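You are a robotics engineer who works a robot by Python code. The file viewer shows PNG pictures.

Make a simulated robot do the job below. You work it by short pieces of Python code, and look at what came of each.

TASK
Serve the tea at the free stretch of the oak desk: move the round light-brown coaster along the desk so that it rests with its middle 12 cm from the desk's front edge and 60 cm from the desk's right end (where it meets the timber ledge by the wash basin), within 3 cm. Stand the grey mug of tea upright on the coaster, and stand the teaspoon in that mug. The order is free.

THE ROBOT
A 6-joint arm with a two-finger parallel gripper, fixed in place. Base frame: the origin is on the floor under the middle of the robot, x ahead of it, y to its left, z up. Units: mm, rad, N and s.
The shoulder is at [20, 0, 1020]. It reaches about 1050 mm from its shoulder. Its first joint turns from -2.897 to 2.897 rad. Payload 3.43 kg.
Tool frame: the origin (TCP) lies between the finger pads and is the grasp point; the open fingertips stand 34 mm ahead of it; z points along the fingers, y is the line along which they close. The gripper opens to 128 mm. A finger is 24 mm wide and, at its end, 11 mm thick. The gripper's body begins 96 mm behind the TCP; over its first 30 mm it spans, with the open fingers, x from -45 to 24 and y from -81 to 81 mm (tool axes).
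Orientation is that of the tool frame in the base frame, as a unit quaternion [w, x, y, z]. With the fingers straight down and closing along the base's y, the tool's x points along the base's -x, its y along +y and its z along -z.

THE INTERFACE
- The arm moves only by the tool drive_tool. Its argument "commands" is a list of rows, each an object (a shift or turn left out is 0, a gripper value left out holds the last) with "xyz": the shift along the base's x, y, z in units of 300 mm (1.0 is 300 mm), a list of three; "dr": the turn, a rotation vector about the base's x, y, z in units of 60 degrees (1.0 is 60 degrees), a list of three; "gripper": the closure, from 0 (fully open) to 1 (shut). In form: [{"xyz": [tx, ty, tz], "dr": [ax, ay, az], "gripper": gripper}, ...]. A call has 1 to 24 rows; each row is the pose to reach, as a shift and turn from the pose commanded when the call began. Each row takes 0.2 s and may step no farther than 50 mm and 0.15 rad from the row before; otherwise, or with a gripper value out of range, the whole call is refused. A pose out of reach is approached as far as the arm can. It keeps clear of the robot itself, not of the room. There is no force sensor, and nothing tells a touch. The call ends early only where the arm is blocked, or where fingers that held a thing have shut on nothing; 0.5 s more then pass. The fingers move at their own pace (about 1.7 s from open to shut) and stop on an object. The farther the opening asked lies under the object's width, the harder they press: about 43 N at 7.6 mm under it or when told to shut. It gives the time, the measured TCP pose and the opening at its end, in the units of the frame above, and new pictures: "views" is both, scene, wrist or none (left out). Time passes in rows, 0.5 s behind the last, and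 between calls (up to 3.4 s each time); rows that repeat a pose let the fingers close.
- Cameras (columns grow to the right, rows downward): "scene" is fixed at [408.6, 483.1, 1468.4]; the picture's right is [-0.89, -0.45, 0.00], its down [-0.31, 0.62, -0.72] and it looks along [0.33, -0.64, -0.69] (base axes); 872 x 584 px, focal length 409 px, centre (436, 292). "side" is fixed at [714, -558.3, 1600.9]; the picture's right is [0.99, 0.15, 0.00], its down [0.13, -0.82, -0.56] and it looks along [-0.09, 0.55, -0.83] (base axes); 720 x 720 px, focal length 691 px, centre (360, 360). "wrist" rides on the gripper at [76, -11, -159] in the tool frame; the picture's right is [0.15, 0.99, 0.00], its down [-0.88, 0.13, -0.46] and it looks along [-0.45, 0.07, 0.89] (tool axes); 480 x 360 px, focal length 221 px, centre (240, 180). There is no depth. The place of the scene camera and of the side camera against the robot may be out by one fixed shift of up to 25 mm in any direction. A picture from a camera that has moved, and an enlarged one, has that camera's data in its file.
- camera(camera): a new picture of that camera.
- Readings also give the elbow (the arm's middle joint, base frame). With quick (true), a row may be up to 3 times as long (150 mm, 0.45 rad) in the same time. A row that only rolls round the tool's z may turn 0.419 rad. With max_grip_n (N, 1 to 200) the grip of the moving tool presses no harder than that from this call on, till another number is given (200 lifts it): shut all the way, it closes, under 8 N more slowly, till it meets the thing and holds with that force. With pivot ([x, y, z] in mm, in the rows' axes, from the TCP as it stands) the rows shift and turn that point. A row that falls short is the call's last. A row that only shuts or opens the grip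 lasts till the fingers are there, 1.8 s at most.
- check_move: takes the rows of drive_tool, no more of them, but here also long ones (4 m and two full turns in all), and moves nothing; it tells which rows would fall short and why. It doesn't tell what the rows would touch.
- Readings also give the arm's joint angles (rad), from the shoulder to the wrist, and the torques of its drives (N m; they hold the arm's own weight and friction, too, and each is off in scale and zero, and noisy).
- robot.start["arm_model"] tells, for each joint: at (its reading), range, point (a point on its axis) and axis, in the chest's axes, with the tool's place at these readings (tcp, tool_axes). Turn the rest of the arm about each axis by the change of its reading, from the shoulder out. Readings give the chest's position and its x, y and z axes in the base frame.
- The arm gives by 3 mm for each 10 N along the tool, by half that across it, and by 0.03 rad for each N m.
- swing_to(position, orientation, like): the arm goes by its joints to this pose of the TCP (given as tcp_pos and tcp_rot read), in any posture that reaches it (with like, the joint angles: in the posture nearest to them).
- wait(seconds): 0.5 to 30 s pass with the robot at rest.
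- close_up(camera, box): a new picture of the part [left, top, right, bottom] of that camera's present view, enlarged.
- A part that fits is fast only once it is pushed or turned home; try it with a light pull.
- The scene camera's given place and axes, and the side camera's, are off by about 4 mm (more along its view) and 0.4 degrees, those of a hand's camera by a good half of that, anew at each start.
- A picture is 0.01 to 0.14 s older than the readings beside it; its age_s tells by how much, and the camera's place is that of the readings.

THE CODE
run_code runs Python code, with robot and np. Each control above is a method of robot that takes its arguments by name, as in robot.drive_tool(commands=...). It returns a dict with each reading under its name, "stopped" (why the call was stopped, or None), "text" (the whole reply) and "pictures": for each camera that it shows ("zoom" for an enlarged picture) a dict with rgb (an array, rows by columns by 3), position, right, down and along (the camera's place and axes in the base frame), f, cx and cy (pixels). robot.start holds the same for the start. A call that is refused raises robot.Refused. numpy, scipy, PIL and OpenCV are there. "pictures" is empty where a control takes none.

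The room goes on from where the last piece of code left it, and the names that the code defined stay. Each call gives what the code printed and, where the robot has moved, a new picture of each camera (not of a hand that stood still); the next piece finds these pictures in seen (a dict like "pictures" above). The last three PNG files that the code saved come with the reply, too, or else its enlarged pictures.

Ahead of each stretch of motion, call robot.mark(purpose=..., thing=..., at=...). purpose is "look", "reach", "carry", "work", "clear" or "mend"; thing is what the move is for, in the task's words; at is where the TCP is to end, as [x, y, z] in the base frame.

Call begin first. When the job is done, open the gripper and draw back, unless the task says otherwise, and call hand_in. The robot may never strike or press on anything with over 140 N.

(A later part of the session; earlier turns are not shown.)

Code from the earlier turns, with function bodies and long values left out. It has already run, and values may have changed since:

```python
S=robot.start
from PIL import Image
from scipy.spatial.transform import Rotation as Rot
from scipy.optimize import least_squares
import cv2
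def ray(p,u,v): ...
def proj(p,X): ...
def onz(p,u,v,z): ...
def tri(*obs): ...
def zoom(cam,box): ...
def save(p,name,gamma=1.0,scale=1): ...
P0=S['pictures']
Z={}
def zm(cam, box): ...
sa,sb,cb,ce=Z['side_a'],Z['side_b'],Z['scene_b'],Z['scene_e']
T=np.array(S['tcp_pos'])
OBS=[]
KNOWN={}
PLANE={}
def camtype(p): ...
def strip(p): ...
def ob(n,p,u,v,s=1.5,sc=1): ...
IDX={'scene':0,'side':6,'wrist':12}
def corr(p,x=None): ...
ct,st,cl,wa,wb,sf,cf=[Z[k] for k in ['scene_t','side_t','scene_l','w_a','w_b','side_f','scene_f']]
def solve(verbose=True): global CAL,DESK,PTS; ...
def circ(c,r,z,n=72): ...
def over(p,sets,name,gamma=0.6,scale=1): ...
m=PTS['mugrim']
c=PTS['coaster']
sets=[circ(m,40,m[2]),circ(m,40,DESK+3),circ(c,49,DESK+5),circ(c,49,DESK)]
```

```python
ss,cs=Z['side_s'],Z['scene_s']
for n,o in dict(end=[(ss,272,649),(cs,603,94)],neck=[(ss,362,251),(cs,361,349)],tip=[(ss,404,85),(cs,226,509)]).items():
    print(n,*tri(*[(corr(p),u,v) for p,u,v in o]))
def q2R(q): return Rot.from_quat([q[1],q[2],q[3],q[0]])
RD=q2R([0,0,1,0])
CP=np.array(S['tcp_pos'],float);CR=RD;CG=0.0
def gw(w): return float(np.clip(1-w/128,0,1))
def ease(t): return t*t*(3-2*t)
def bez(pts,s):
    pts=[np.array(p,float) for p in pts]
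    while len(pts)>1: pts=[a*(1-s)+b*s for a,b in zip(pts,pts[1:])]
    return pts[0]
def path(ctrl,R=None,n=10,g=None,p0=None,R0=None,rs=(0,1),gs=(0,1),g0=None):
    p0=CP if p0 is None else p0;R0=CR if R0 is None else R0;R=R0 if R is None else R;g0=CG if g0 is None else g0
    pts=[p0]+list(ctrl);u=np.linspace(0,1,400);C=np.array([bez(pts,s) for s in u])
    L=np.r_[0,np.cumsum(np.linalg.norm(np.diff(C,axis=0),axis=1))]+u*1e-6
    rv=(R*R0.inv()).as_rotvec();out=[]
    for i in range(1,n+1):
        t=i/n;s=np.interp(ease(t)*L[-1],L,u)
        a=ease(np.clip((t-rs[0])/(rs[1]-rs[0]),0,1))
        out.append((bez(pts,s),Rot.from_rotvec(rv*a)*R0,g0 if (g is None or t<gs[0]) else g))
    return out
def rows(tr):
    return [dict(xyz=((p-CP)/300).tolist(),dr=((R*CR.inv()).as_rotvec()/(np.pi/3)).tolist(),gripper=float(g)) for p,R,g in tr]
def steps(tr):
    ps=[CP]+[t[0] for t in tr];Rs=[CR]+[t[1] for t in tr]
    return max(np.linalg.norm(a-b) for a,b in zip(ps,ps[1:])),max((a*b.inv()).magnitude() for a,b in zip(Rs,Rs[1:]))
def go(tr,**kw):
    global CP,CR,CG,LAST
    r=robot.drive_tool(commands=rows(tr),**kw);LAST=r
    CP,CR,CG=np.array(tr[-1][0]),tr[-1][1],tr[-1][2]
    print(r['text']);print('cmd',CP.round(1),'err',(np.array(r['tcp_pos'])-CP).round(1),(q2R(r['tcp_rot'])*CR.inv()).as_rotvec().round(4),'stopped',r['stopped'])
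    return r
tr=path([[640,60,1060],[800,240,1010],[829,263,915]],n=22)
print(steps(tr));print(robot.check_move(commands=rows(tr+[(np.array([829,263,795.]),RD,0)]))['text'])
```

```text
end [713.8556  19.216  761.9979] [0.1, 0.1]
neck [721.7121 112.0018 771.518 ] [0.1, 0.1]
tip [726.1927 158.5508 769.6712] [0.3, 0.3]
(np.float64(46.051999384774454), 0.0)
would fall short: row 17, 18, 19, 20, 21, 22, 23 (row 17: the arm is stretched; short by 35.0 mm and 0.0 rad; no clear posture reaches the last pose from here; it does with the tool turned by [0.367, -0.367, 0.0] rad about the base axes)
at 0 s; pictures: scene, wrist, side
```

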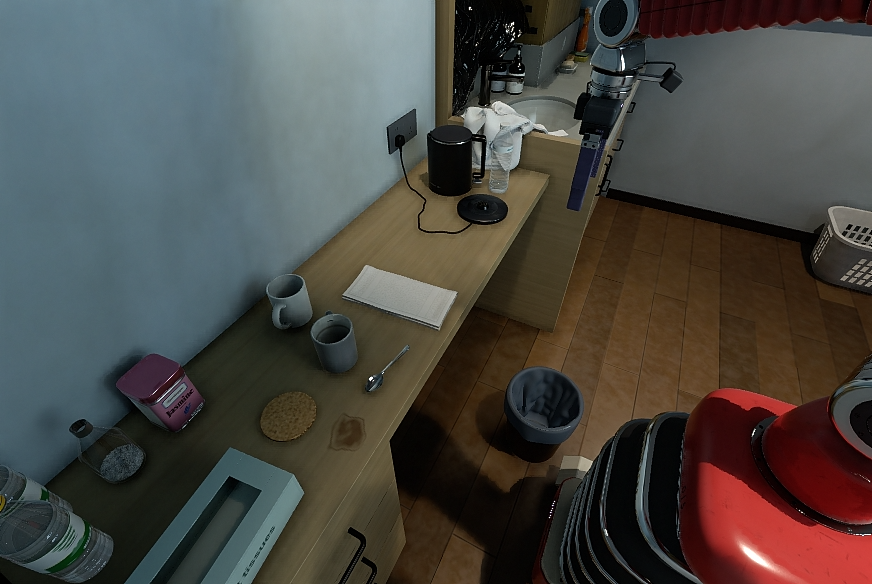

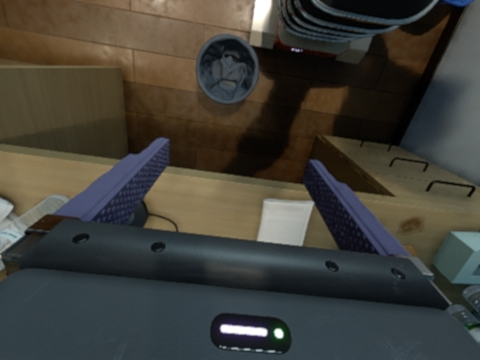

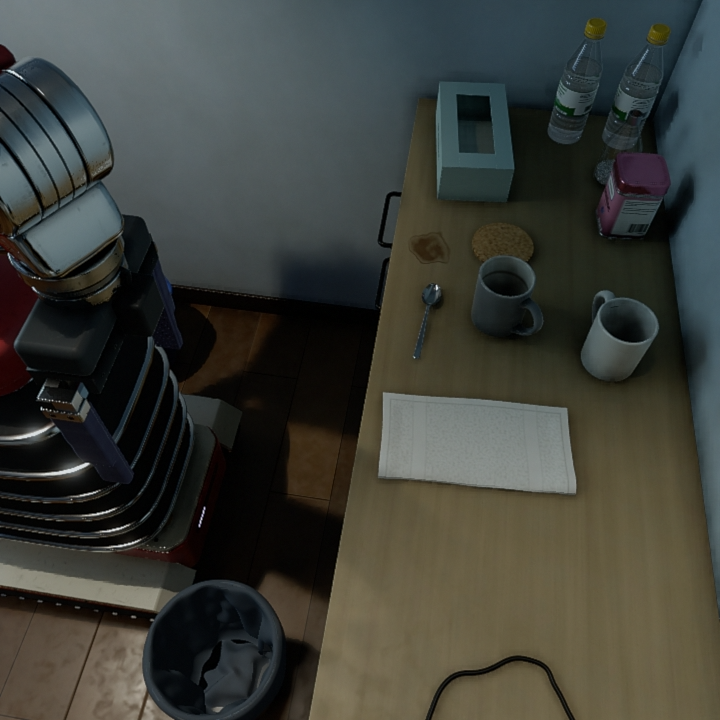

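```python
AM=S['arm_model'];CH=np.array(S['chest position'])
def fk(q):
    R=np.eye(3);t=np.zeros(3);pts=[]
    for i in range(7):
        a=np.array(AM['axis'][i]);p=np.array(AM['point'][i]);pts.append(R@p+t+CH)
        if np.linalg.norm(a)<.5: continue
        Ri=Rot.from_rotvec(a/np.linalg.norm(a)*(q[i]-AM['at'][i])).as_matrix()
        t=R@(p-Ri@p)+t;R=R@Ri
    return R@np.array(AM['tcp'])+t+CH,Rot.from_matrix(R@np.array(AM['tool_axes']).T),pts
def ik(p,R,q0=None):
    q0=np.array(AM['at'] if q0 is None else q0,float);ix=[0,1,3,4,5,6]
    rg=np.array(AM['range'])[ix]
    def f(x):
        q=np.zeros(7);q[ix]=x;a,b,_=fk(q);return np.r_[a-p,300*(b*R.inv()).as_rotvec()]
    s=least_squares(f,np.clip(q0[ix],rg[:,0]+1e-3,rg[:,1]-1e-3),bounds=(rg[:,0],rg[:,1]));q=np.zeros(7);q[ix]=s.x
    return q,np.linalg.norm(s.fun)
def ori(az,lean): return Rot.from_euler('z',az,degrees=True)*Rot.from_euler('y',-lean,degrees=True)*RD
for nm,p,az in [('coaster',[822,261,797],18),('coasterhi',[805,255,920],18),('mug',[825,114,825],8),('mughi',[825,114,900],8),('tgt',[771,-260,797],0)]:
    for l in (0,10,14,16,18,20,25):
        q,e=ik(np.array(p,float),ori(az,l))
        print(nm,l,q.round(2),round(e,1),robot.check_move(commands=rows([(np.array(p,float),ori(az,l),0)]))['text'][:70])
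```

```text
coaster 0 [-0.31  1.44  0.    0.2   0.    1.44  0.  ] 31.0 would fall short: row 1 (row 1: the arm is stretched; short by 58.0 mm
coaster 10 [-0.31  1.35  0.    0.38  0.    1.24  0.  ] 0.0 every row is in reach
coaster 14 [-0.31  1.22  0.    0.65  0.    1.03  0.  ] 0.0 every row is in reach
coaster 16 [-0.31  1.18  0.    0.74  0.    0.95  0.  ] 0.0 every row is in reach
coaster 18 [-0.31  1.14  0.    0.81  0.    0.87  0.  ] 0.0 every row is in reach
coaster 20 [-0.31  1.11  0.    0.88  0.    0.8   0.  ] 0.0 every row is in reach
coaster 25 [-0.31  1.05  0.    1.02  0.    0.63  0.  ] 0.0 every row is in reach
coasterhi 0 [-0.31  1.29  0.    0.2   0.    1.6  -0.  ] 27.4 would fall short: row 1 (row 1: the arm is stretched; short by 52.0 mm
coasterhi 10 [-0.31  1.14  0.    0.48  0.    1.34 -0.  ] 0.0 every row is in reach
coasterhi 14 [-0.31  1.03  0.    0.7   0.    1.16 -0.  ] 0.0 every row is in reach
coasterhi 16 [-0.31  0.99  0.    0.79  0.    1.08 -0.  ] 0.0 every row is in reach
coasterhi 18 [-0.31  0.96  0.    0.86  0.    1.01 -0.  ] 0.0 every row is in reach
coasterhi 20 [-0.31  0.93  0.    0.92  0.    0.94 -0.  ] 0.0 every row is in reach
coasterhi 25 [-0.31  0.86  0.    1.06  0.    0.78 -0.  ] 0.0 every row is in reach
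mug 0 [-0.14  1.4   0.    0.2   0.    1.52  0.  ] 8.9 would fall short: row 1 (row 1: the arm is stretched; short by 16.0 mm
mug 10 [-0.14  1.12  0.    0.77 -0.    1.08  0.  ] 0.0 every row is in reach
mug 14 [-0.14  1.05  0.    0.91 -0.    0.94  0.  ] 0.0 every row is in reach
mug 16 [-0.14  1.02  0.    0.96 -0.    0.87  0.  ] 0.0 every row is in reach
mug 18 [-0.14  1.    0.    1.02 -0.    0.81  0.  ] 0.0 every row is in reach
mug 20 [-0.14  0.98  0.    1.07 -0.    0.74  0.  ] 0.0 every row is in reach
mug 25 [-0.14  0.93  0.    1.19 -0.    0.59  0.  ] 0.0 every row is in reach
mughi 0 [-0.14  1.31  0.    0.2   0.    1.6   0.  ] 15.5 would fall short: row 1 (row 1: the arm is stretched; short by 29.0 mm
mughi 10 [-0.14  1.06  0.    0.68 -0.    1.22  0.  ] 0.0 every row is in reach
mughi 14 [-0.14  0.99  0.    0.84 -0.    1.07  0.  ] 0.0 every row is in reach
mughi 16 [-0.14  0.95  0.    0.91 -0.    1.    0.  ] 0.0 every row is in reach
mughi 18 [-0.14  0.93  0.    0.97 -0.    0.93  0.  ] 0.0 every row is in reach
mughi 20 [-0.14  0.9   0.    1.02 -0.    0.87  0.  ] 0.0 every row is in reach
mughi 25 [-0.14  0.85  0.    1.15 -0.    0.71  0.  ] 0.0 every row is in reach
tgt 0 [ 0.33  1.29  0.    0.48 -0.    1.36 -0.33] 0.0 every row is in reach
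tgt 10 [ 0.35  1.09  0.    0.9   0.07  0.99 -0.39] 0.0 every row is in reach
tgt 14 [ 0.36  1.04  0.    1.01  0.11  0.87 -0.42] 0.0 every row is in reach
tgt 16 [ 0.36  1.01  0.    1.06  0.14  0.81 -0.45] 0.0 every row is in reach
tgt 18 [ 0.37  0.99  0.    1.11  0.16  0.75 -0.47] 0.0 every row is in reach
tgt 20 [ 0.37  0.98  0.    1.15  0.19  0.7  -0.5 ] 0.0 every row is in reach
tgt 25 [ 0.38  0.94  0.    1.25  0.3   0.57 -0.6 ] 0.0 every row is in reach
at 0 s; pictures: scene, wrist, side
```

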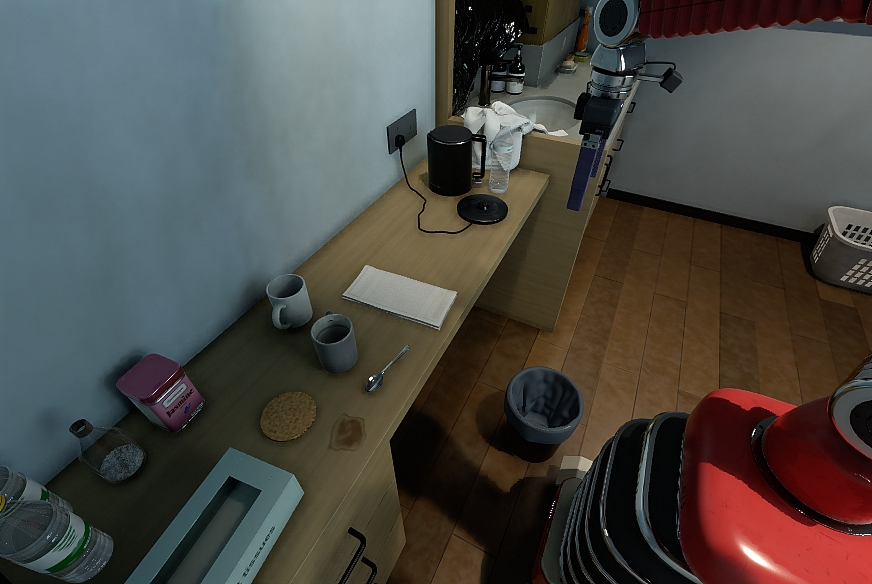

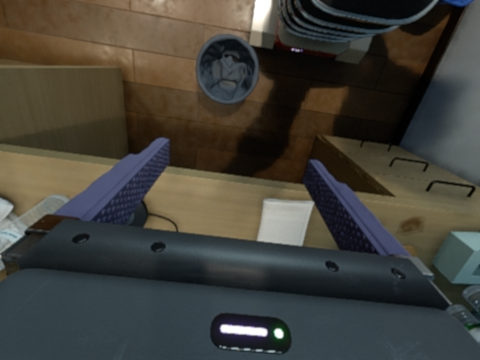

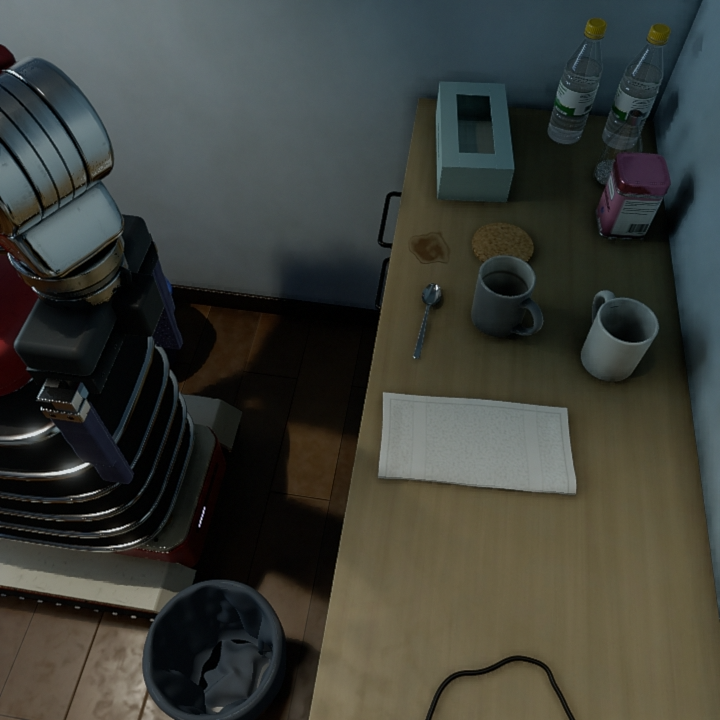

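```python
def handpts(w=128):
    P=[]
    for z in np.linspace(34,-96,14):
        th=11+(34-z)/130*8
        for x in (-12,0,12):
            for s in (-1,1):
                for y in (w/2,w/2+th): P.append([x,s*y,z])
    for z in (-96,-126,-160):
        for x in (-45,-10,24):
            for y in np.linspace(-81,81,7): P.append([x,y,z])
    for d in (-25,25):
        for e in (-25,25): P.append([76+d,-11+e,-150])
    return np.array(P,float)
def dcyl(P,c,r,z0,z1):
    dr=np.hypot(P[:,0]-c[0],P[:,1]-c[1])-r;dz=np.maximum(P[:,2]-z1,z0-P[:,2])
    return np.where((dr<0)&(dz<0),np.maximum(dr,dz),np.hypot(np.maximum(dr,0),np.maximum(dz,0))).min()
def dbox(P,lo,hi):
    d=np.maximum(np.array(lo)-P,P-np.array(hi));return np.where((d<0).all(1),d.max(1),np.linalg.norm(np.maximum(d,0),axis=1)).min()
MUG=np.array([825.4,113.9])
def clear(tr,w=128,extra=None):
    H=handpts(w)
    if extra is not None: H=np.vstack([H,extra])
    P=np.vstack([R.apply(H)+p for p,R,g in tr])
    return dict(mug=dcyl(P,MUG,39,760,856).round(1),white=dcyl(P,[988,59],70,760,856).round(1),tissue=dbox(P,[690,357,760],[833,600,832]).round(1),desk=(P[:,2].min()-DESK).round(1))
RC=ori(18,13);CO=np.array([828.8,263.3])
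def tcp_for(pt,R,off): return np.array(pt,float)-R.apply(off)
pg=tcp_for([*CO,DESK+2],RC,[5,0,34]);print(pg)
ph=pg+RC.apply([0,0,-50])
tr=path([[620,60,1070],[780,250,1030],ph],RC,n=24,rs=(0,.8))
print(steps(tr),clear(tr));c=robot.check_move(commands=rows(tr));print(c['text'],robot.check_move(commands=rows([(pg,RC,0)]))['text'])
if 'every row' in c['text'] and steps(tr)[0]<50 and min(clear(tr).values())>12:
    robot.mark(purpose='reach',thing='coaster',at=pg.tolist())
    go(tr)
```

```text
[826.1594 262.442  796.8219]
(np.float64(44.9769459869433), 0.030202033290713446) {'mug': np.float64(26.1), 'white': np.float64(117.8), 'tissue': np.float64(20.7), 'desk': np.float64(49.1)}
every row is in reach every row is in reach
t: 5.9
tcp_pos: [814.6, 260.8, 847.0]
tcp_rot: [0.113, -0.153, 0.982, 0.017]
width: 127.9
joint angles: [-0.319, 1.141, 0.0, 0.665, -0.003, 1.105, 0.009]
joint torques: [0.2, -31.19, 0.07, -12.19, -0.02, -0.21, 0.02]
elbow: [379.7, 118.7, 1150.8]
joints allow a turn about the tool's z of: [2.967, -2.967]
chest position: [-0.1, 0.2, 1018.7]
chest axes: [[1.0, -0.0001, -0.0006], [0.0001, 1.0, 0.0], [0.0006, 0.0, 1.0]]
cmd [815.5 259.  845.5] err [-0.9  1.8  1.5] [-0.0005 -0.0023 -0.0052] stopped None
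at 6 s; pictures: scene, wrist, side
```

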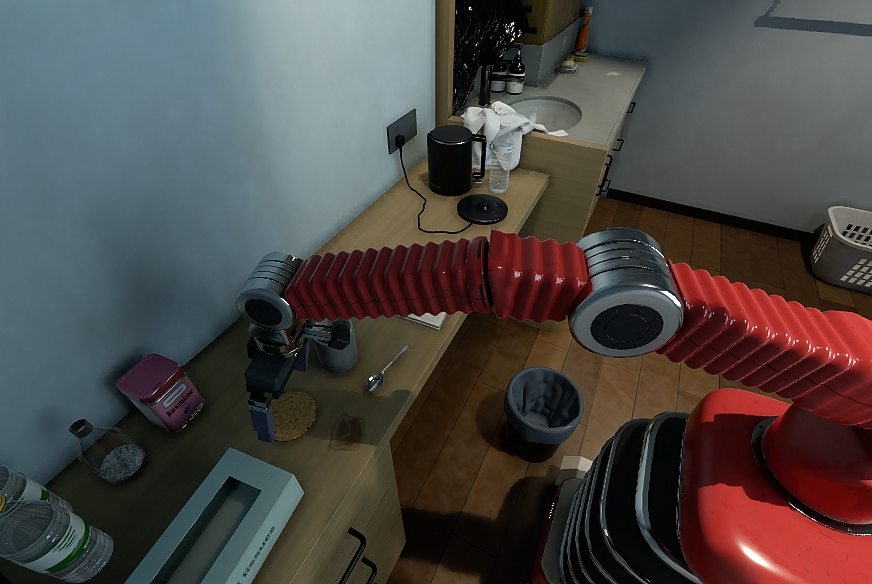

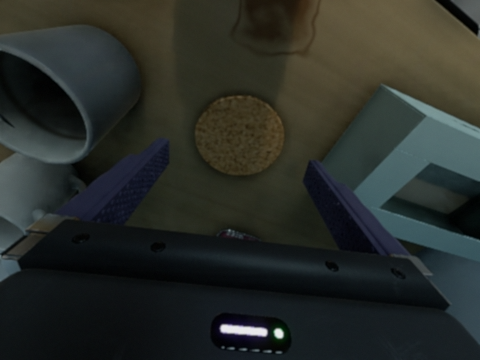

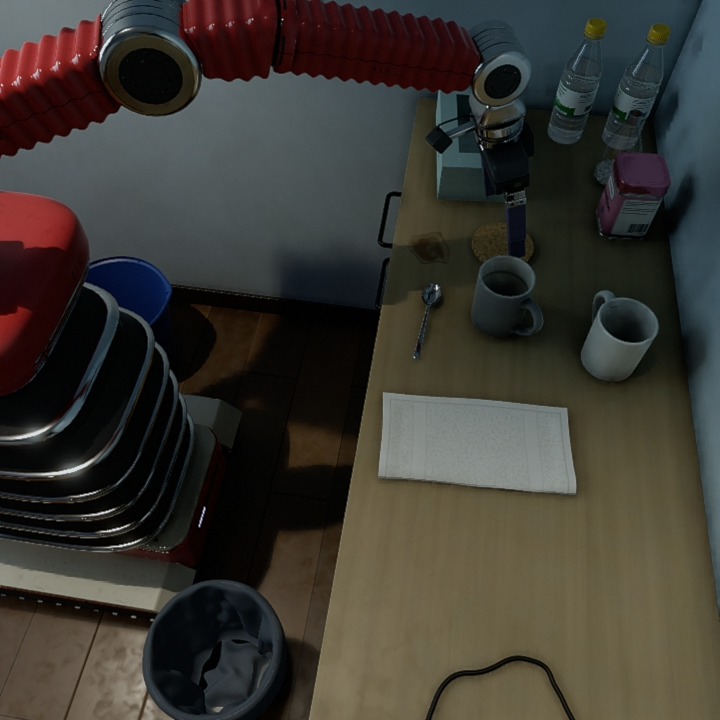

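```python
T1=np.array(LAST['tcp_pos']);R1=q2R(LAST['tcp_rot'])
Z['w1']=zoom('wrist',[180,10,420,190]);Z['c1']=zoom('scene',[235,350,385,450]);Z['s1']=zoom('side',[450,170,570,290])
def tips(T,R,w): return T+R.apply([[x,s*(w/2+t),34] for x in (-12,12) for s in (-1,1) for t in (0,11)])
sets=[circ(CO,50,DESK+5),tips(T1,R1,128),np.array([PTS[n] for n in ['stain1','stain2','t_fb','t_bb','t_ft']])]
over(Z['w1'],sets,'a.png',0.55,2);over(Z['c1'],sets,'b.png',0.5);over(Z['s1'],sets,'c.png',0.5)
```

```text
at 6 s; pictures: a.png, b.png, c.png
```

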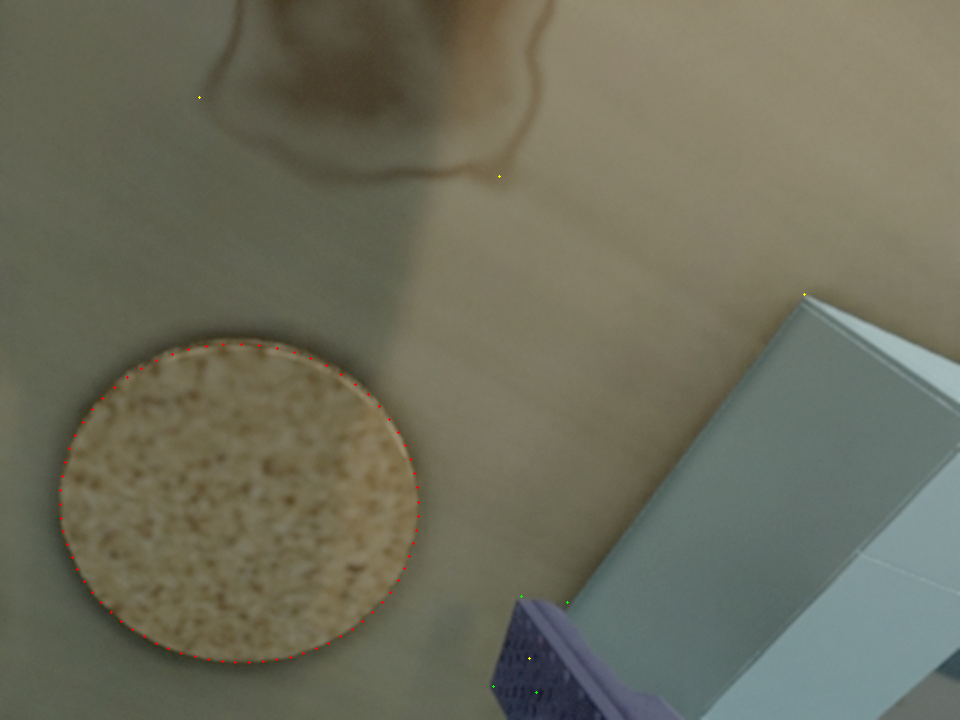

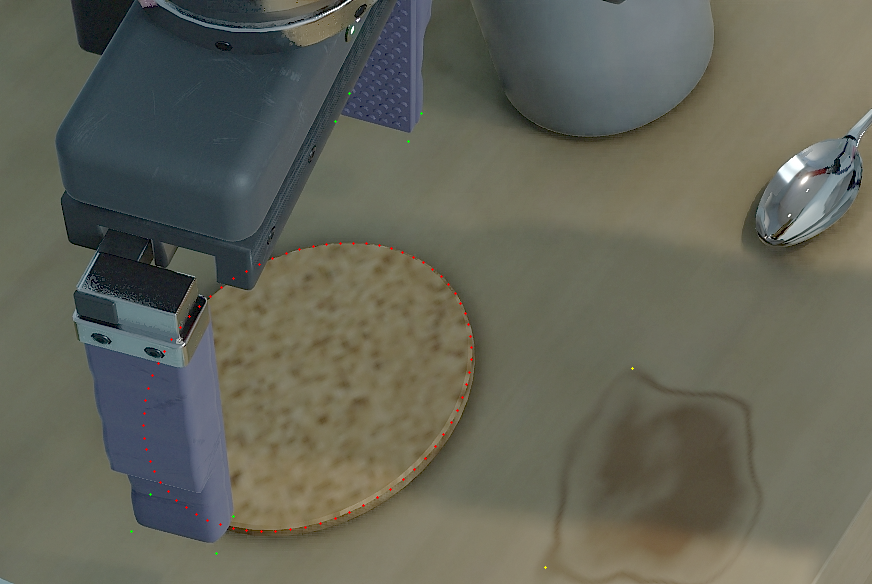

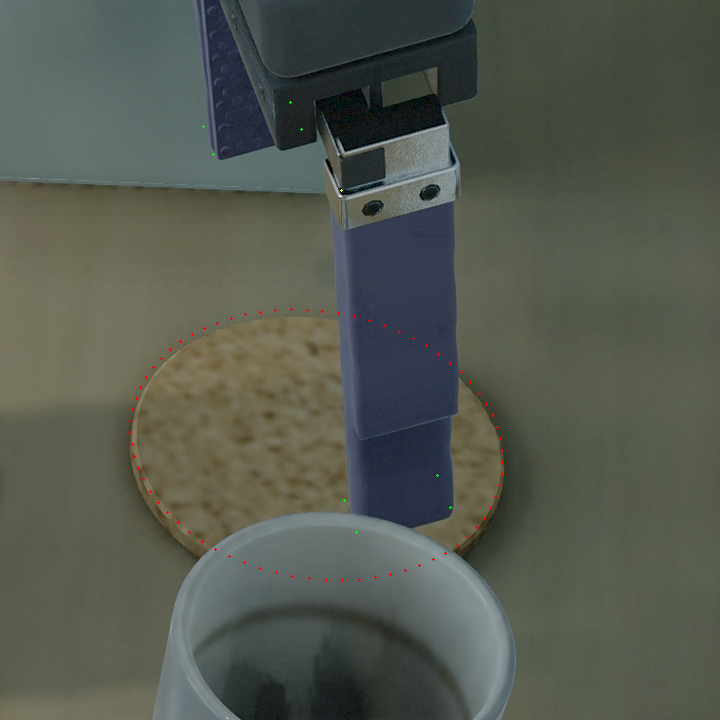

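```python
w1=Z['w1']
ob('stain1',w1,203,98,6,2);ob('stain2',w1,503,184,6,2);ob('t_fb',w1,806,295,3,2)
KNOWN['g1']=T1+R1.apply([11.7,-64,34]);ob('g1',Z['c1'],411,132,3)
KNOWN['g2']=T1+R1.apply([11.7,64,34]);ob('g2',Z['s1'],218,160,3);ob('g2',w1,519,601,4,2)
solve()
def fitcirc(obs,x0,fix=None):
    def f(x):
        r=[]
        for p,pts,sc in obs:
            for u,v in pts:
                X=onz(corr(p),u/sc,v/sc,x[2]);r.append(np.hypot(*(X[:2]-x[:2]))-x[3])
        if fix:
            for i,v in fix.items(): r.append((x[i]-v)*10)
        return r
    s=least_squares(f,x0);return s.x.round(1),np.abs(s.fun).max().round(1)
print(fitcirc([(w1,[(61,505),(417,505),(240,662),(235,345),(105,609),(365,618),(356,388)],2),(Z['c1'],[(350,243),(470,360),(265,531),(400,483),(440,277)],1),(Z['s1'],[(300,316),(136,430),(500,455),(170,513),(190,345)],1)],[829,263,765,50]))
```

```text
cal [  0.0233   0.7481   3.415   -0.       0.0016  -0.0024   0.1214  -0.9254  -0.6504   0.0044   0.0024  -0.0013  -0.9217  -2.0801   1.4343   0.0023
   0.0007  -0.0017   3.3041   7.5819 -15.9209] desk 759.6364879751831 1.295610755529455
coaster [828.8 266.1 762.1] [1.3 1.3 2. ]
fl1 [ 544.9 -799.9   -0. ] [3.1 3.5 0.7]
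fl2 [ 696.4 -465.2   -0. ] [3.  3.1 0.7]
ledgefoot [ 486.2 -863.5    0. ] [3.3 3.7 0.7]
mugrim [825.1 115.7 854. ] [1.1 1.3 1.6]
nap_bl [925.9 -35.5 770.7] [1.1 1.1 1.7]
nap_br [ 937.  -156.9  766.4] [1.6 1.4 2.3]
nap_fl [674.8 -49.2 769.5] [0.9 1.  1.4]
nap_fr [ 685.3 -172.9  766. ] [1.1 1.2 1.9]
sp_end [713.7  21.1 761.1] [0.9 1.  1.4]
stain1 [741.8 213.3 759.8] [0.9 0.9 1.4]
stain2 [726.3 279.5 759.6] [0.9 1.  1.4]
stain3 [702.5 207.3 759.8] [1.2 1.3 1.4]
t_bb [832.5 370.6 759.6] [1.  1.8 1.5]
t_bt [831.8 370.3 830.4] [0.9 1.  1.3]
t_fb [714.1 358.4 759.4] [0.6 0.9 1.3]
t_ft [715.  358.1 830.4] [0.8 0.9 1.3]
t_h1 [739.7 397.2 830.8] [0.8 1.  1.4]
t_h2 [799.1 403.5 830.1] [0.9 1.  1.4]
wm [988.3  61.4 852.6] [1.4 1.4 1.8]
(array([829.5, 264.5, 763.3,  50. ]), np.float64(1.5))
at 6 s; pictures: none, as the robot has not moved
```

```python
CO=np.array([829.5,264.5]);MUG=np.array([825.1,115.7])
pg=tcp_for([*CO,DESK+2],RC,[6,0,34]);pg[2]=795.2;pg[:2]-=[-0.5,1.0];print(pg)
robot.mark(purpose='reach',thing='coaster',at=pg.tolist())
go(path([pg],n=6,g=gw(114)),max_grip_n=20)
T2=np.array(LAST['tcp_pos']);R2=q2R(LAST['tcp_rot'])
Z['w2']=zoom('wrist',[150,90,330,225]);Z['c2']=zoom('scene',[235,375,355,475])
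sets=[circ(CO,50,DESK+4.5),tips(T2,R2,LAST['width'])]
over(Z['w2'],sets,'a.png',0.55,2);over(Z['c2'],sets,'b.png',0.5)
```

```text
[828.2861 262.9431 795.2   ]
t: 8.0
tcp_pos: [828.3, 262.9, 797.0]
tcp_rot: [0.11, -0.154, 0.982, 0.017]
width: 112.7
joint angles: [-0.316, 1.286, 0.0, 0.504, -0.003, 1.126, 0.007]
joint torques: [0.32, -33.08, -0.16, -11.08, 0.08, -0.4, -0.04]
elbow: [392.8, 125.0, 1093.2]
joints allow a turn about the tool's z of: [2.967, -2.967]
chest position: [-0.1, 0.2, 1018.7]
chest axes: [[1.0, -0.0001, -0.0006], [0.0001, 1.0, 0.0], [0.0006, 0.0, 1.0]]
cmd [828.3 262.9 795.2] err [ 0.  -0.   1.8] [-0.0017  0.0035 -0.0031] stopped None
at 8 s; pictures: scene, wrist, side, a.png, b.png
```

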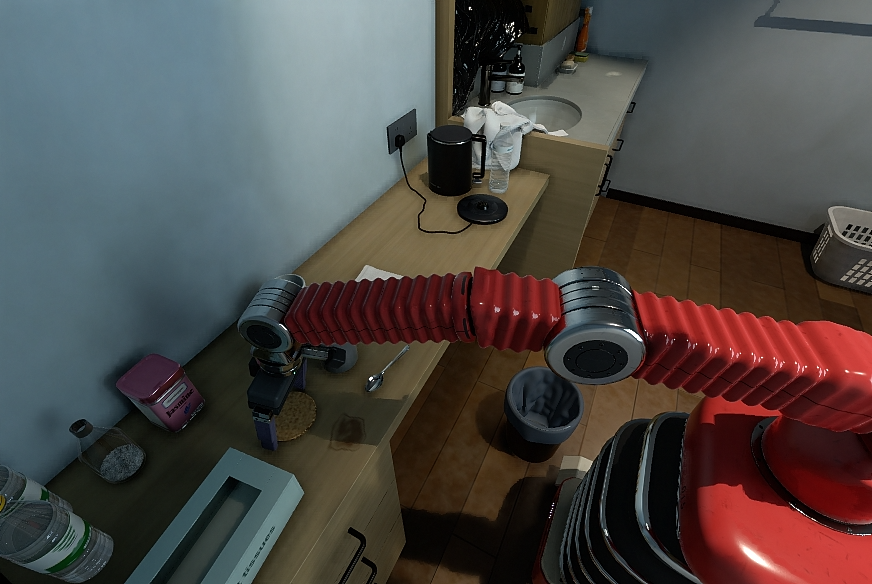

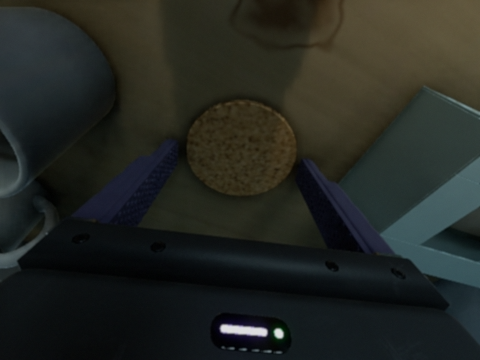

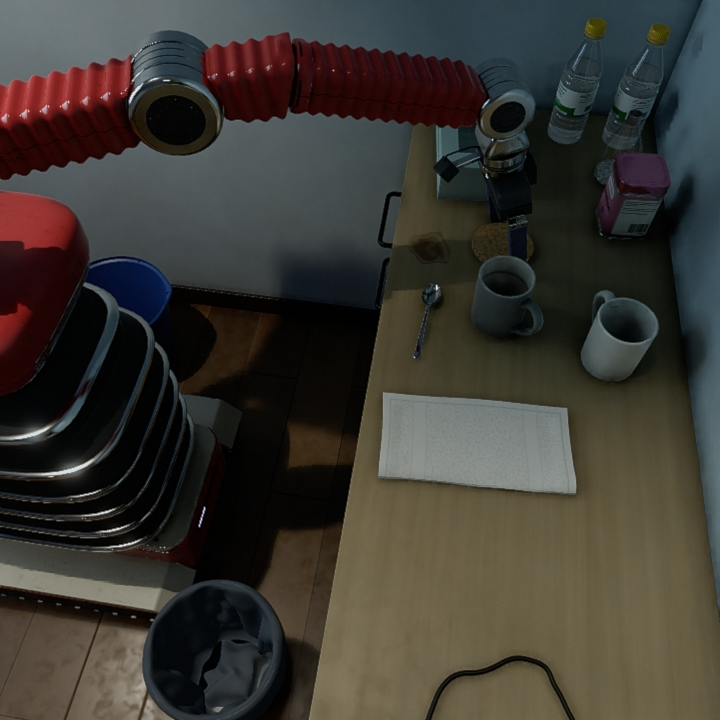

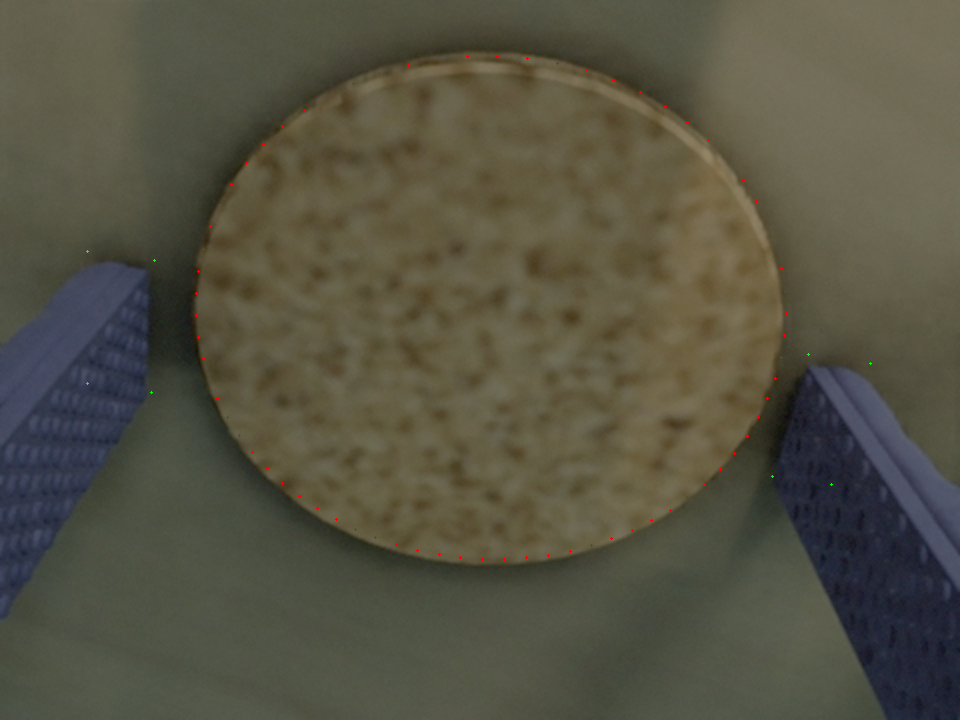

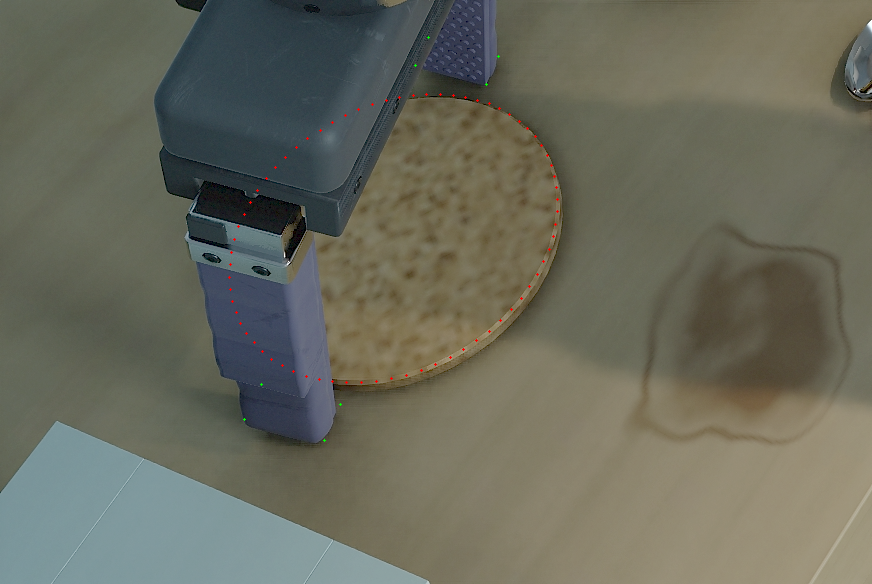

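```python
p=CP+[0,0.5,-1.2]
go([(p,RC,1.0),(p,RC,1.0),(p,RC,1.0)],max_grip_n=20)
Z['w3']=zoom('wrist',[150,90,330,225]);Z['c3']=zoom('scene',[235,375,355,475])
save(Z['w3'],'a.png',0.55,2);save(Z['c3'],'b.png',0.5)
```

```text
t: 9.2
tcp_pos: [827.9, 265.2, 796.6]
tcp_rot: [0.111, -0.154, 0.982, 0.018]
width: 98.4
joint angles: [-0.318, 1.283, 0.0, 0.515, -0.002, 1.117, 0.009]
joint torques: [0.66, -30.94, 0.01, -10.05, -0.06, -0.2, 0.06]
elbow: [394.0, 123.6, 1096.4]
joints allow a turn about the tool's z of: [2.967, -2.967]
chest position: [-0.2, 0.2, 1018.7]
chest axes: [[1.0, -0.0001, -0.0005], [0.0001, 1.0, 0.0], [0.0005, 0.0, 1.0]]
cmd [828.3 263.4 794. ] err [-0.4  1.8  2.6] [ 0.0006  0.0019 -0.0029] stopped None
at 9 s; pictures: scene, wrist, side, a.png, b.png
```

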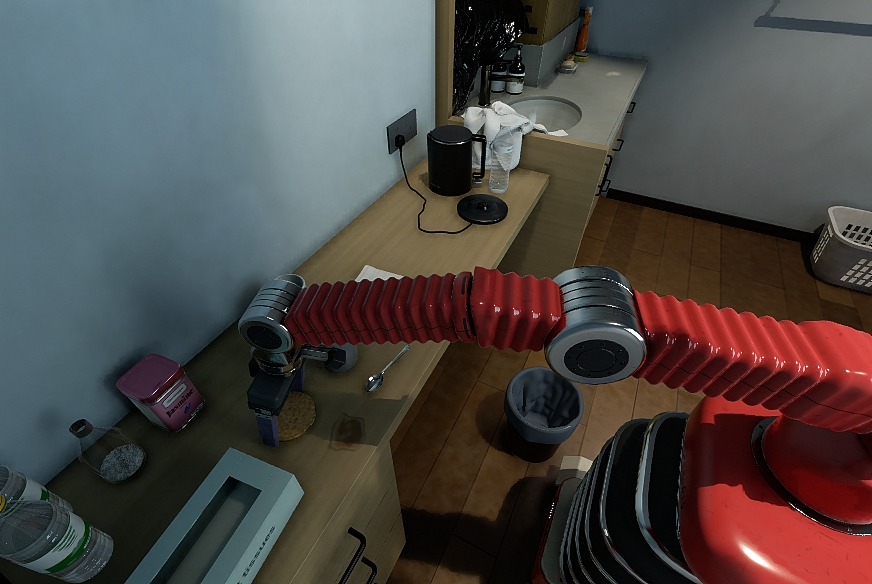

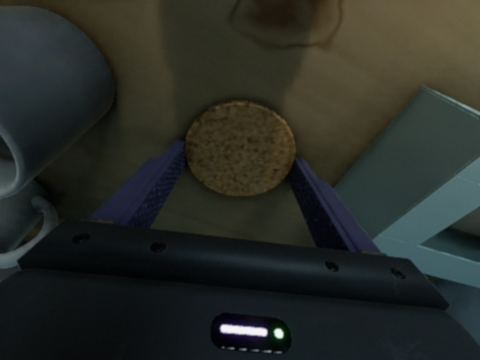

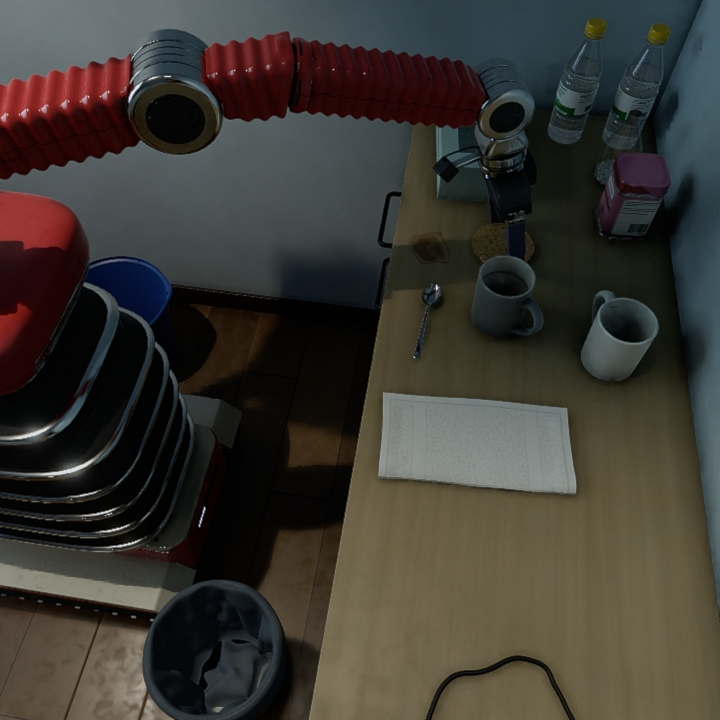

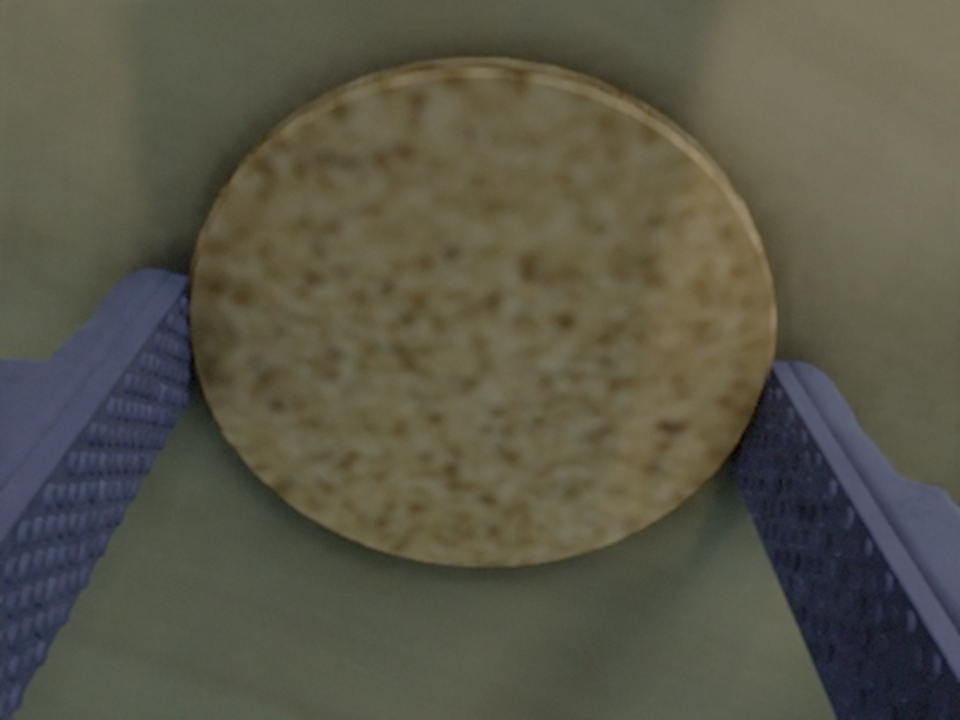

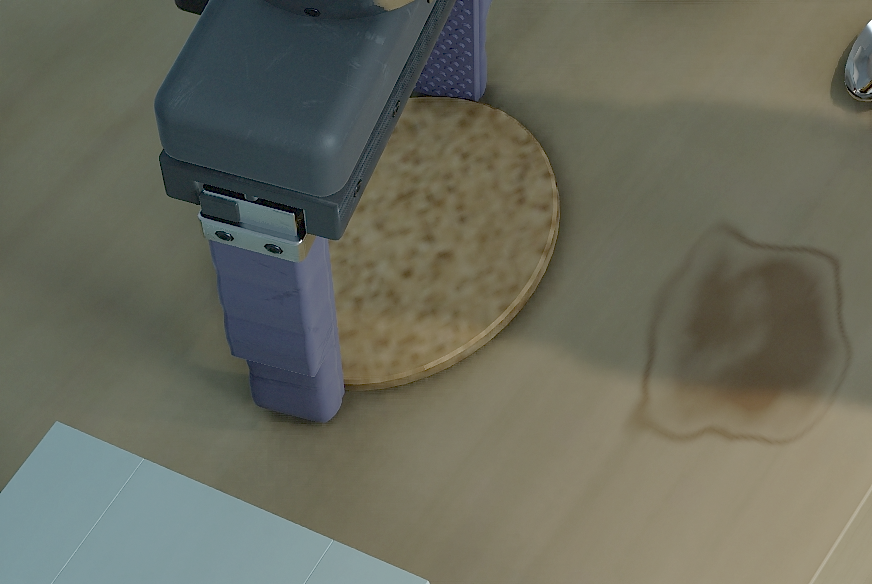

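```python
print([onz(corr(p),u,v,760.3).round(1) for p,u,v in [(sa,0,322),(P0['side'],310,718),(ce,392,582),(ce,564,308),(cf,162,299),(ce,462,285),(cf,0,263)]])
OFFC=RC.inv().apply(np.array([830,264.5,762.8])-CP) # coaster centre in commanded tool frame
ZC=CP[2];print(OFFC)
ex=RC.inv().apply(circ([830,264.5],50,760)-CP)
TG=np.array([771.,-260.]);RC2=ori(-10,13)
pc=tcp_for([*TG,762.8],RC2,OFFC)+[0,0,1.5];print(pc)
tr=path([CP+[-5,-2,70],[785,235,905]],n=8,R=ori(16,13))
print(steps(tr),clear(tr,100,ex),robot.check_move(commands=rows(tr))['text'])
robot.mark(purpose='carry',thing='coaster',at=pc.tolist())
go(tr)
```

```text
[array([652.2, -21.2, 760.3]), array([ 651.5, -459.7,  760.3]), array([ 649.8, -339.3,  760.3]), array([ 650.8, -859.2,  760.3]), array([ 650.2, -860.7,  760.3]), array([ 765. , -859.2,  760.3]), array([ 757.9, -860.1,  760.3])]
[ 5.112   0.4755 30.8405]
[ 768.9905 -260.1285  795.5   ]
(np.float64(23.072219150213733), 0.006408630847166712) {'mug': np.float64(28.9), 'white': np.float64(116.0), 'tissue': np.float64(29.8), 'desk': np.float64(3.9)} every row is in reach
t: 11.4
tcp_pos: [784.6, 236.2, 905.8]
tcp_rot: [0.111, -0.136, 0.984, 0.015]
width: 98.3
joint angles: [-0.302, 0.944, 0.0, 0.899, -0.007, 1.075, 0.028]
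joint torques: [0.36, -29.42, 0.43, -11.36, -0.1, -0.25, 0.04]
elbow: [347.8, 102.5, 1222.5]
joints allow a turn about the tool's z of: [2.967, -2.967]
chest position: [-0.1, 0.2, 1018.7]
chest axes: [[1.0, -0.0001, -0.0005], [0.0001, 1.0, 0.0], [0.0005, 0.0, 1.0]]
cmd [785. 235. 905.] err [-0.4  1.2  0.8] [-0.0013  0.0021 -0.0046] stopped None
at 11 s; pictures: scene, wrist, side
```

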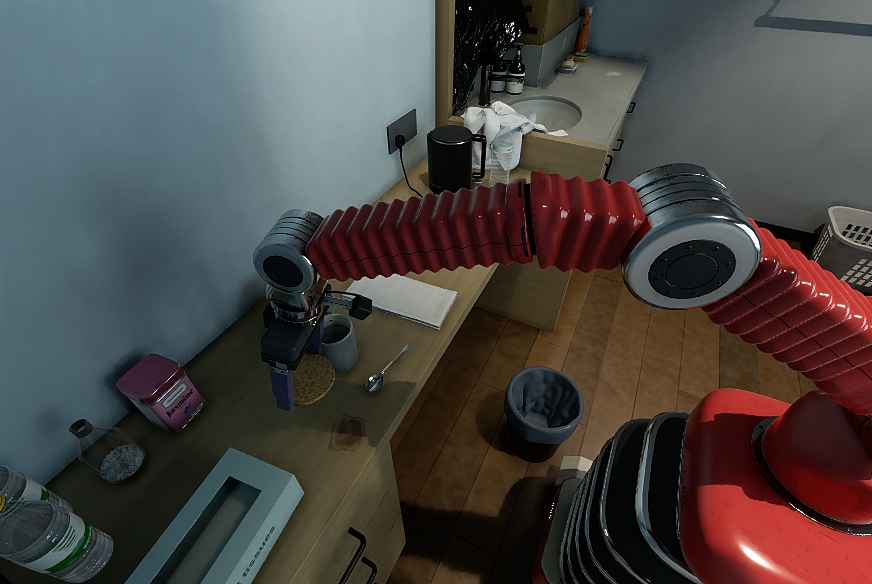

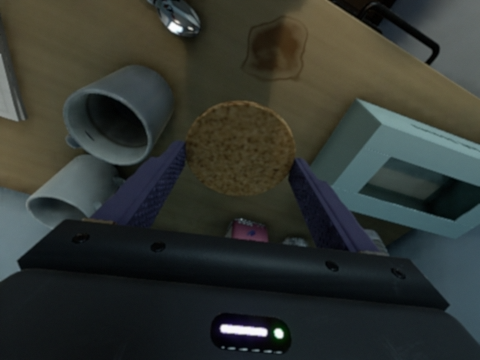

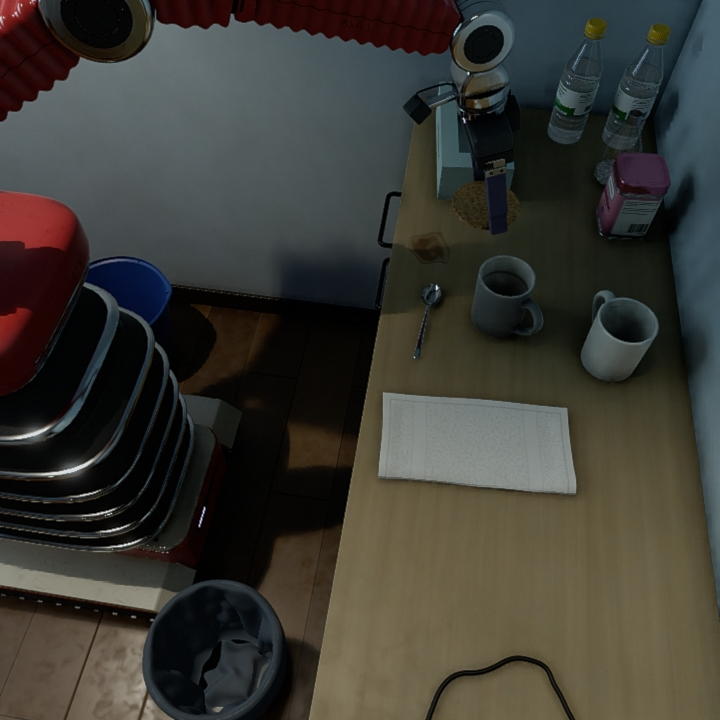

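```python
Z['w4']=zoom('wrist',[20,0,260,180])
tr=path([[715,160,945],[730,-60,920],[769,-265,930],pc+[0,0,4]],n=22,R=RC2,rs=(0,.85))+[(pc+[0,0,1],RC2,1.0),(pc,RC2,1.0)]
c=robot.check_move(commands=rows(tr))['text'];cl_=clear(tr,100,ex)
P=np.vstack([R.apply(np.vstack([handpts(100),ex]))+p for p,R,g in tr]);dn=dbox(P,[675,-173,760],[937,-35,772])
print(steps(tr),cl_,dn,c)
if 'every' in c and cl_['mug']>20 and dn>12 and steps(tr)[0]<50:
    go(tr)
    Z['s5']=zoom('side',[370,460,570,660]);Z['c5']=zoom('scene',[350,215,500,315])
    over(Z['s5'],[circ(TG,50,765)],'a.png');over(Z['c5'],[circ(TG,50,765)],'b.png')
```

```text
(np.float64(38.468341467156144), 0.03635584928792632) {'mug': np.float64(27.7), 'white': np.float64(132.1), 'tissue': np.float64(74.6), 'desk': np.float64(0.0)} 25.35635639911993 every row is in reach
t: 16.4
tcp_pos: [769.6, -259.1, 798.7]
tcp_rot: [0.111, 0.087, 0.99, -0.012]
width: 98.3
joint angles: [0.344, 1.026, 0.0, 1.019, 0.045, 0.876, -0.194]
joint torques: [0.41, -28.8, -0.29, -11.3, 0.07, -0.2, 0.04]
elbow: [360.6, -119.8, 1194.3]
joints allow a turn about the tool's z of: [3.142, -2.793]
chest position: [-0.1, 0.2, 1018.7]
chest axes: [[1.0, 0.0, -0.0005], [0.0, 1.0, 0.0], [0.0005, 0.0, 1.0]]
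cmd [ 769.  -260.1  795.5] err [0.6 1.  3.2] [-0.0038  0.0039 -0.0013] stopped None
at 16 s; pictures: scene, wrist, side, a.png, b.png
```

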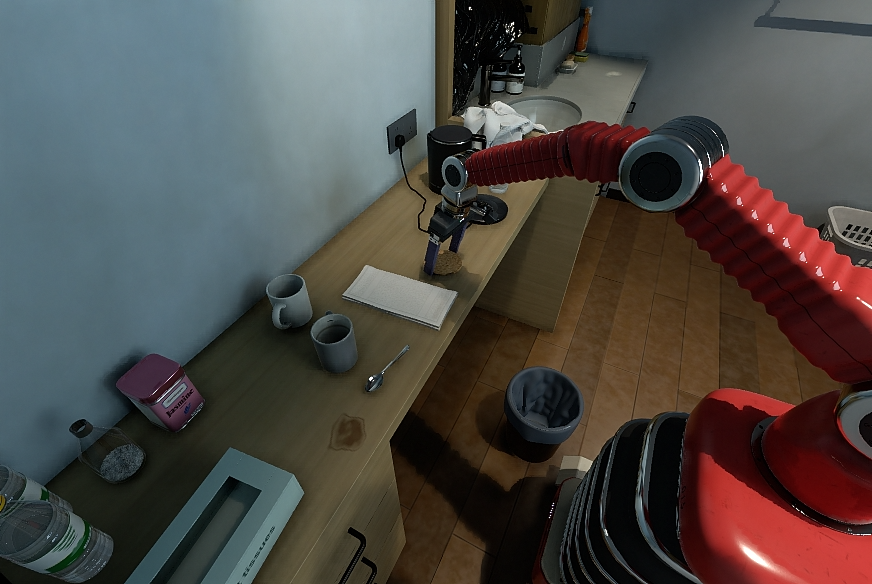

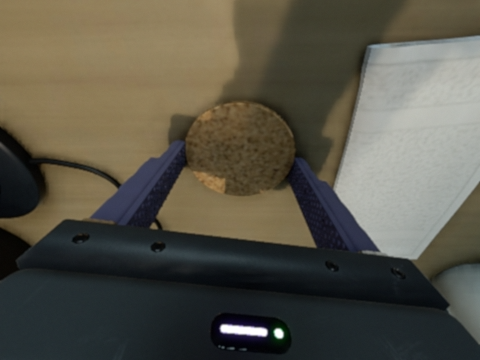

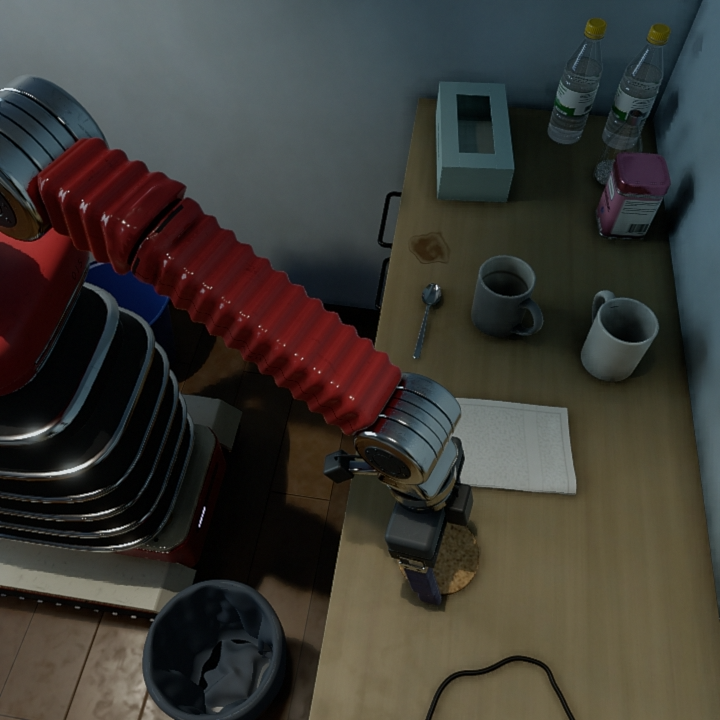

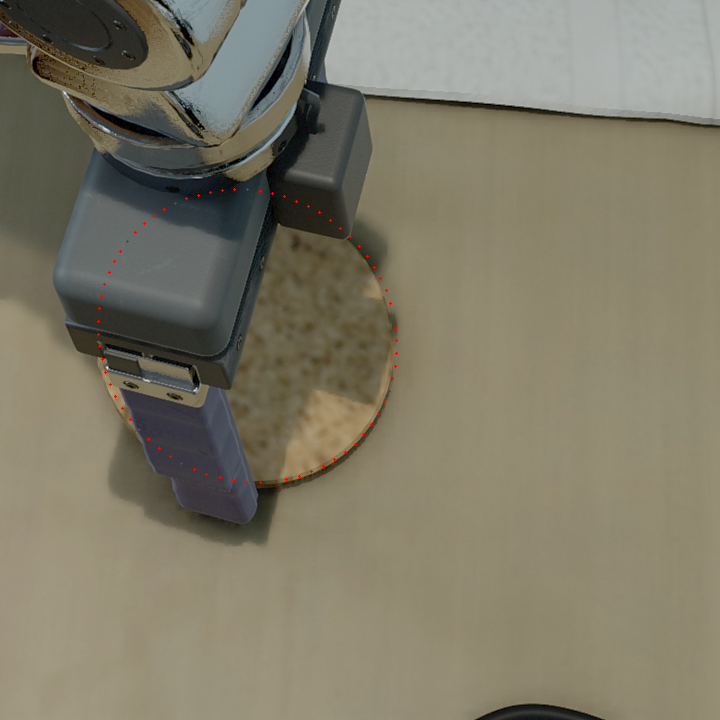

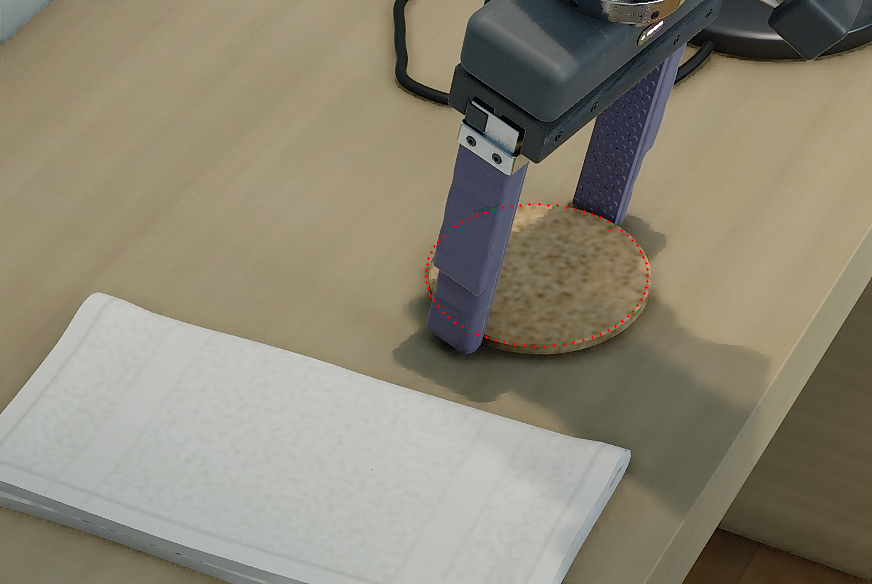

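```python
p=CP+[0,0,-1.5]
robot.mark(purpose='clear',thing='coaster',at=p.tolist())
go([(p,RC2,1.0),(p,RC2,gw(118))])
hd=[onz(corr(Z['side_m']),u,v,z) for u,v,z in [(520,590,808),(445,490,838),(390,630,775)]]
print([(np.degrees(np.arctan2(*(h[:2]-MUG)[::-1])).round(0),np.hypot(*(h[:2]-MUG)).round(0)) for h in hd])
over(Z['w4'],[circ(MUG,39,854.5),circ(MUG,39,763)],'a.png',0.55,2)
```

```text
t: 17.4
tcp_pos: [768.7, -257.8, 796.9]
tcp_rot: [0.112, 0.087, 0.99, -0.01]
width: 118.2
joint angles: [0.344, 1.025, 0.0, 1.025, 0.049, 0.869, -0.197]
joint torques: [0.44, -29.07, -0.19, -10.29, 0.1, -0.49, 0.13]
elbow: [358.1, -123.2, 1191.9]
joints allow a turn about the tool's z of: [3.142, -2.793]
chest position: [-0.2, 0.2, 1018.7]
chest axes: [[1.0, 0.0, -0.0005], [0.0, 1.0, 0.0], [0.0005, 0.0, 1.0]]
cmd [ 769.  -260.1  794. ] err [-0.3  2.3  2.9] [-0.      0.0016 -0.0008] stopped None
[(np.float64(-35.0), np.float64(65.0)), (np.float64(-49.0), np.float64(43.0)), (np.float64(-48.0), np.float64(40.0))]
at 17 s; pictures: scene, wrist, side, a.png
```

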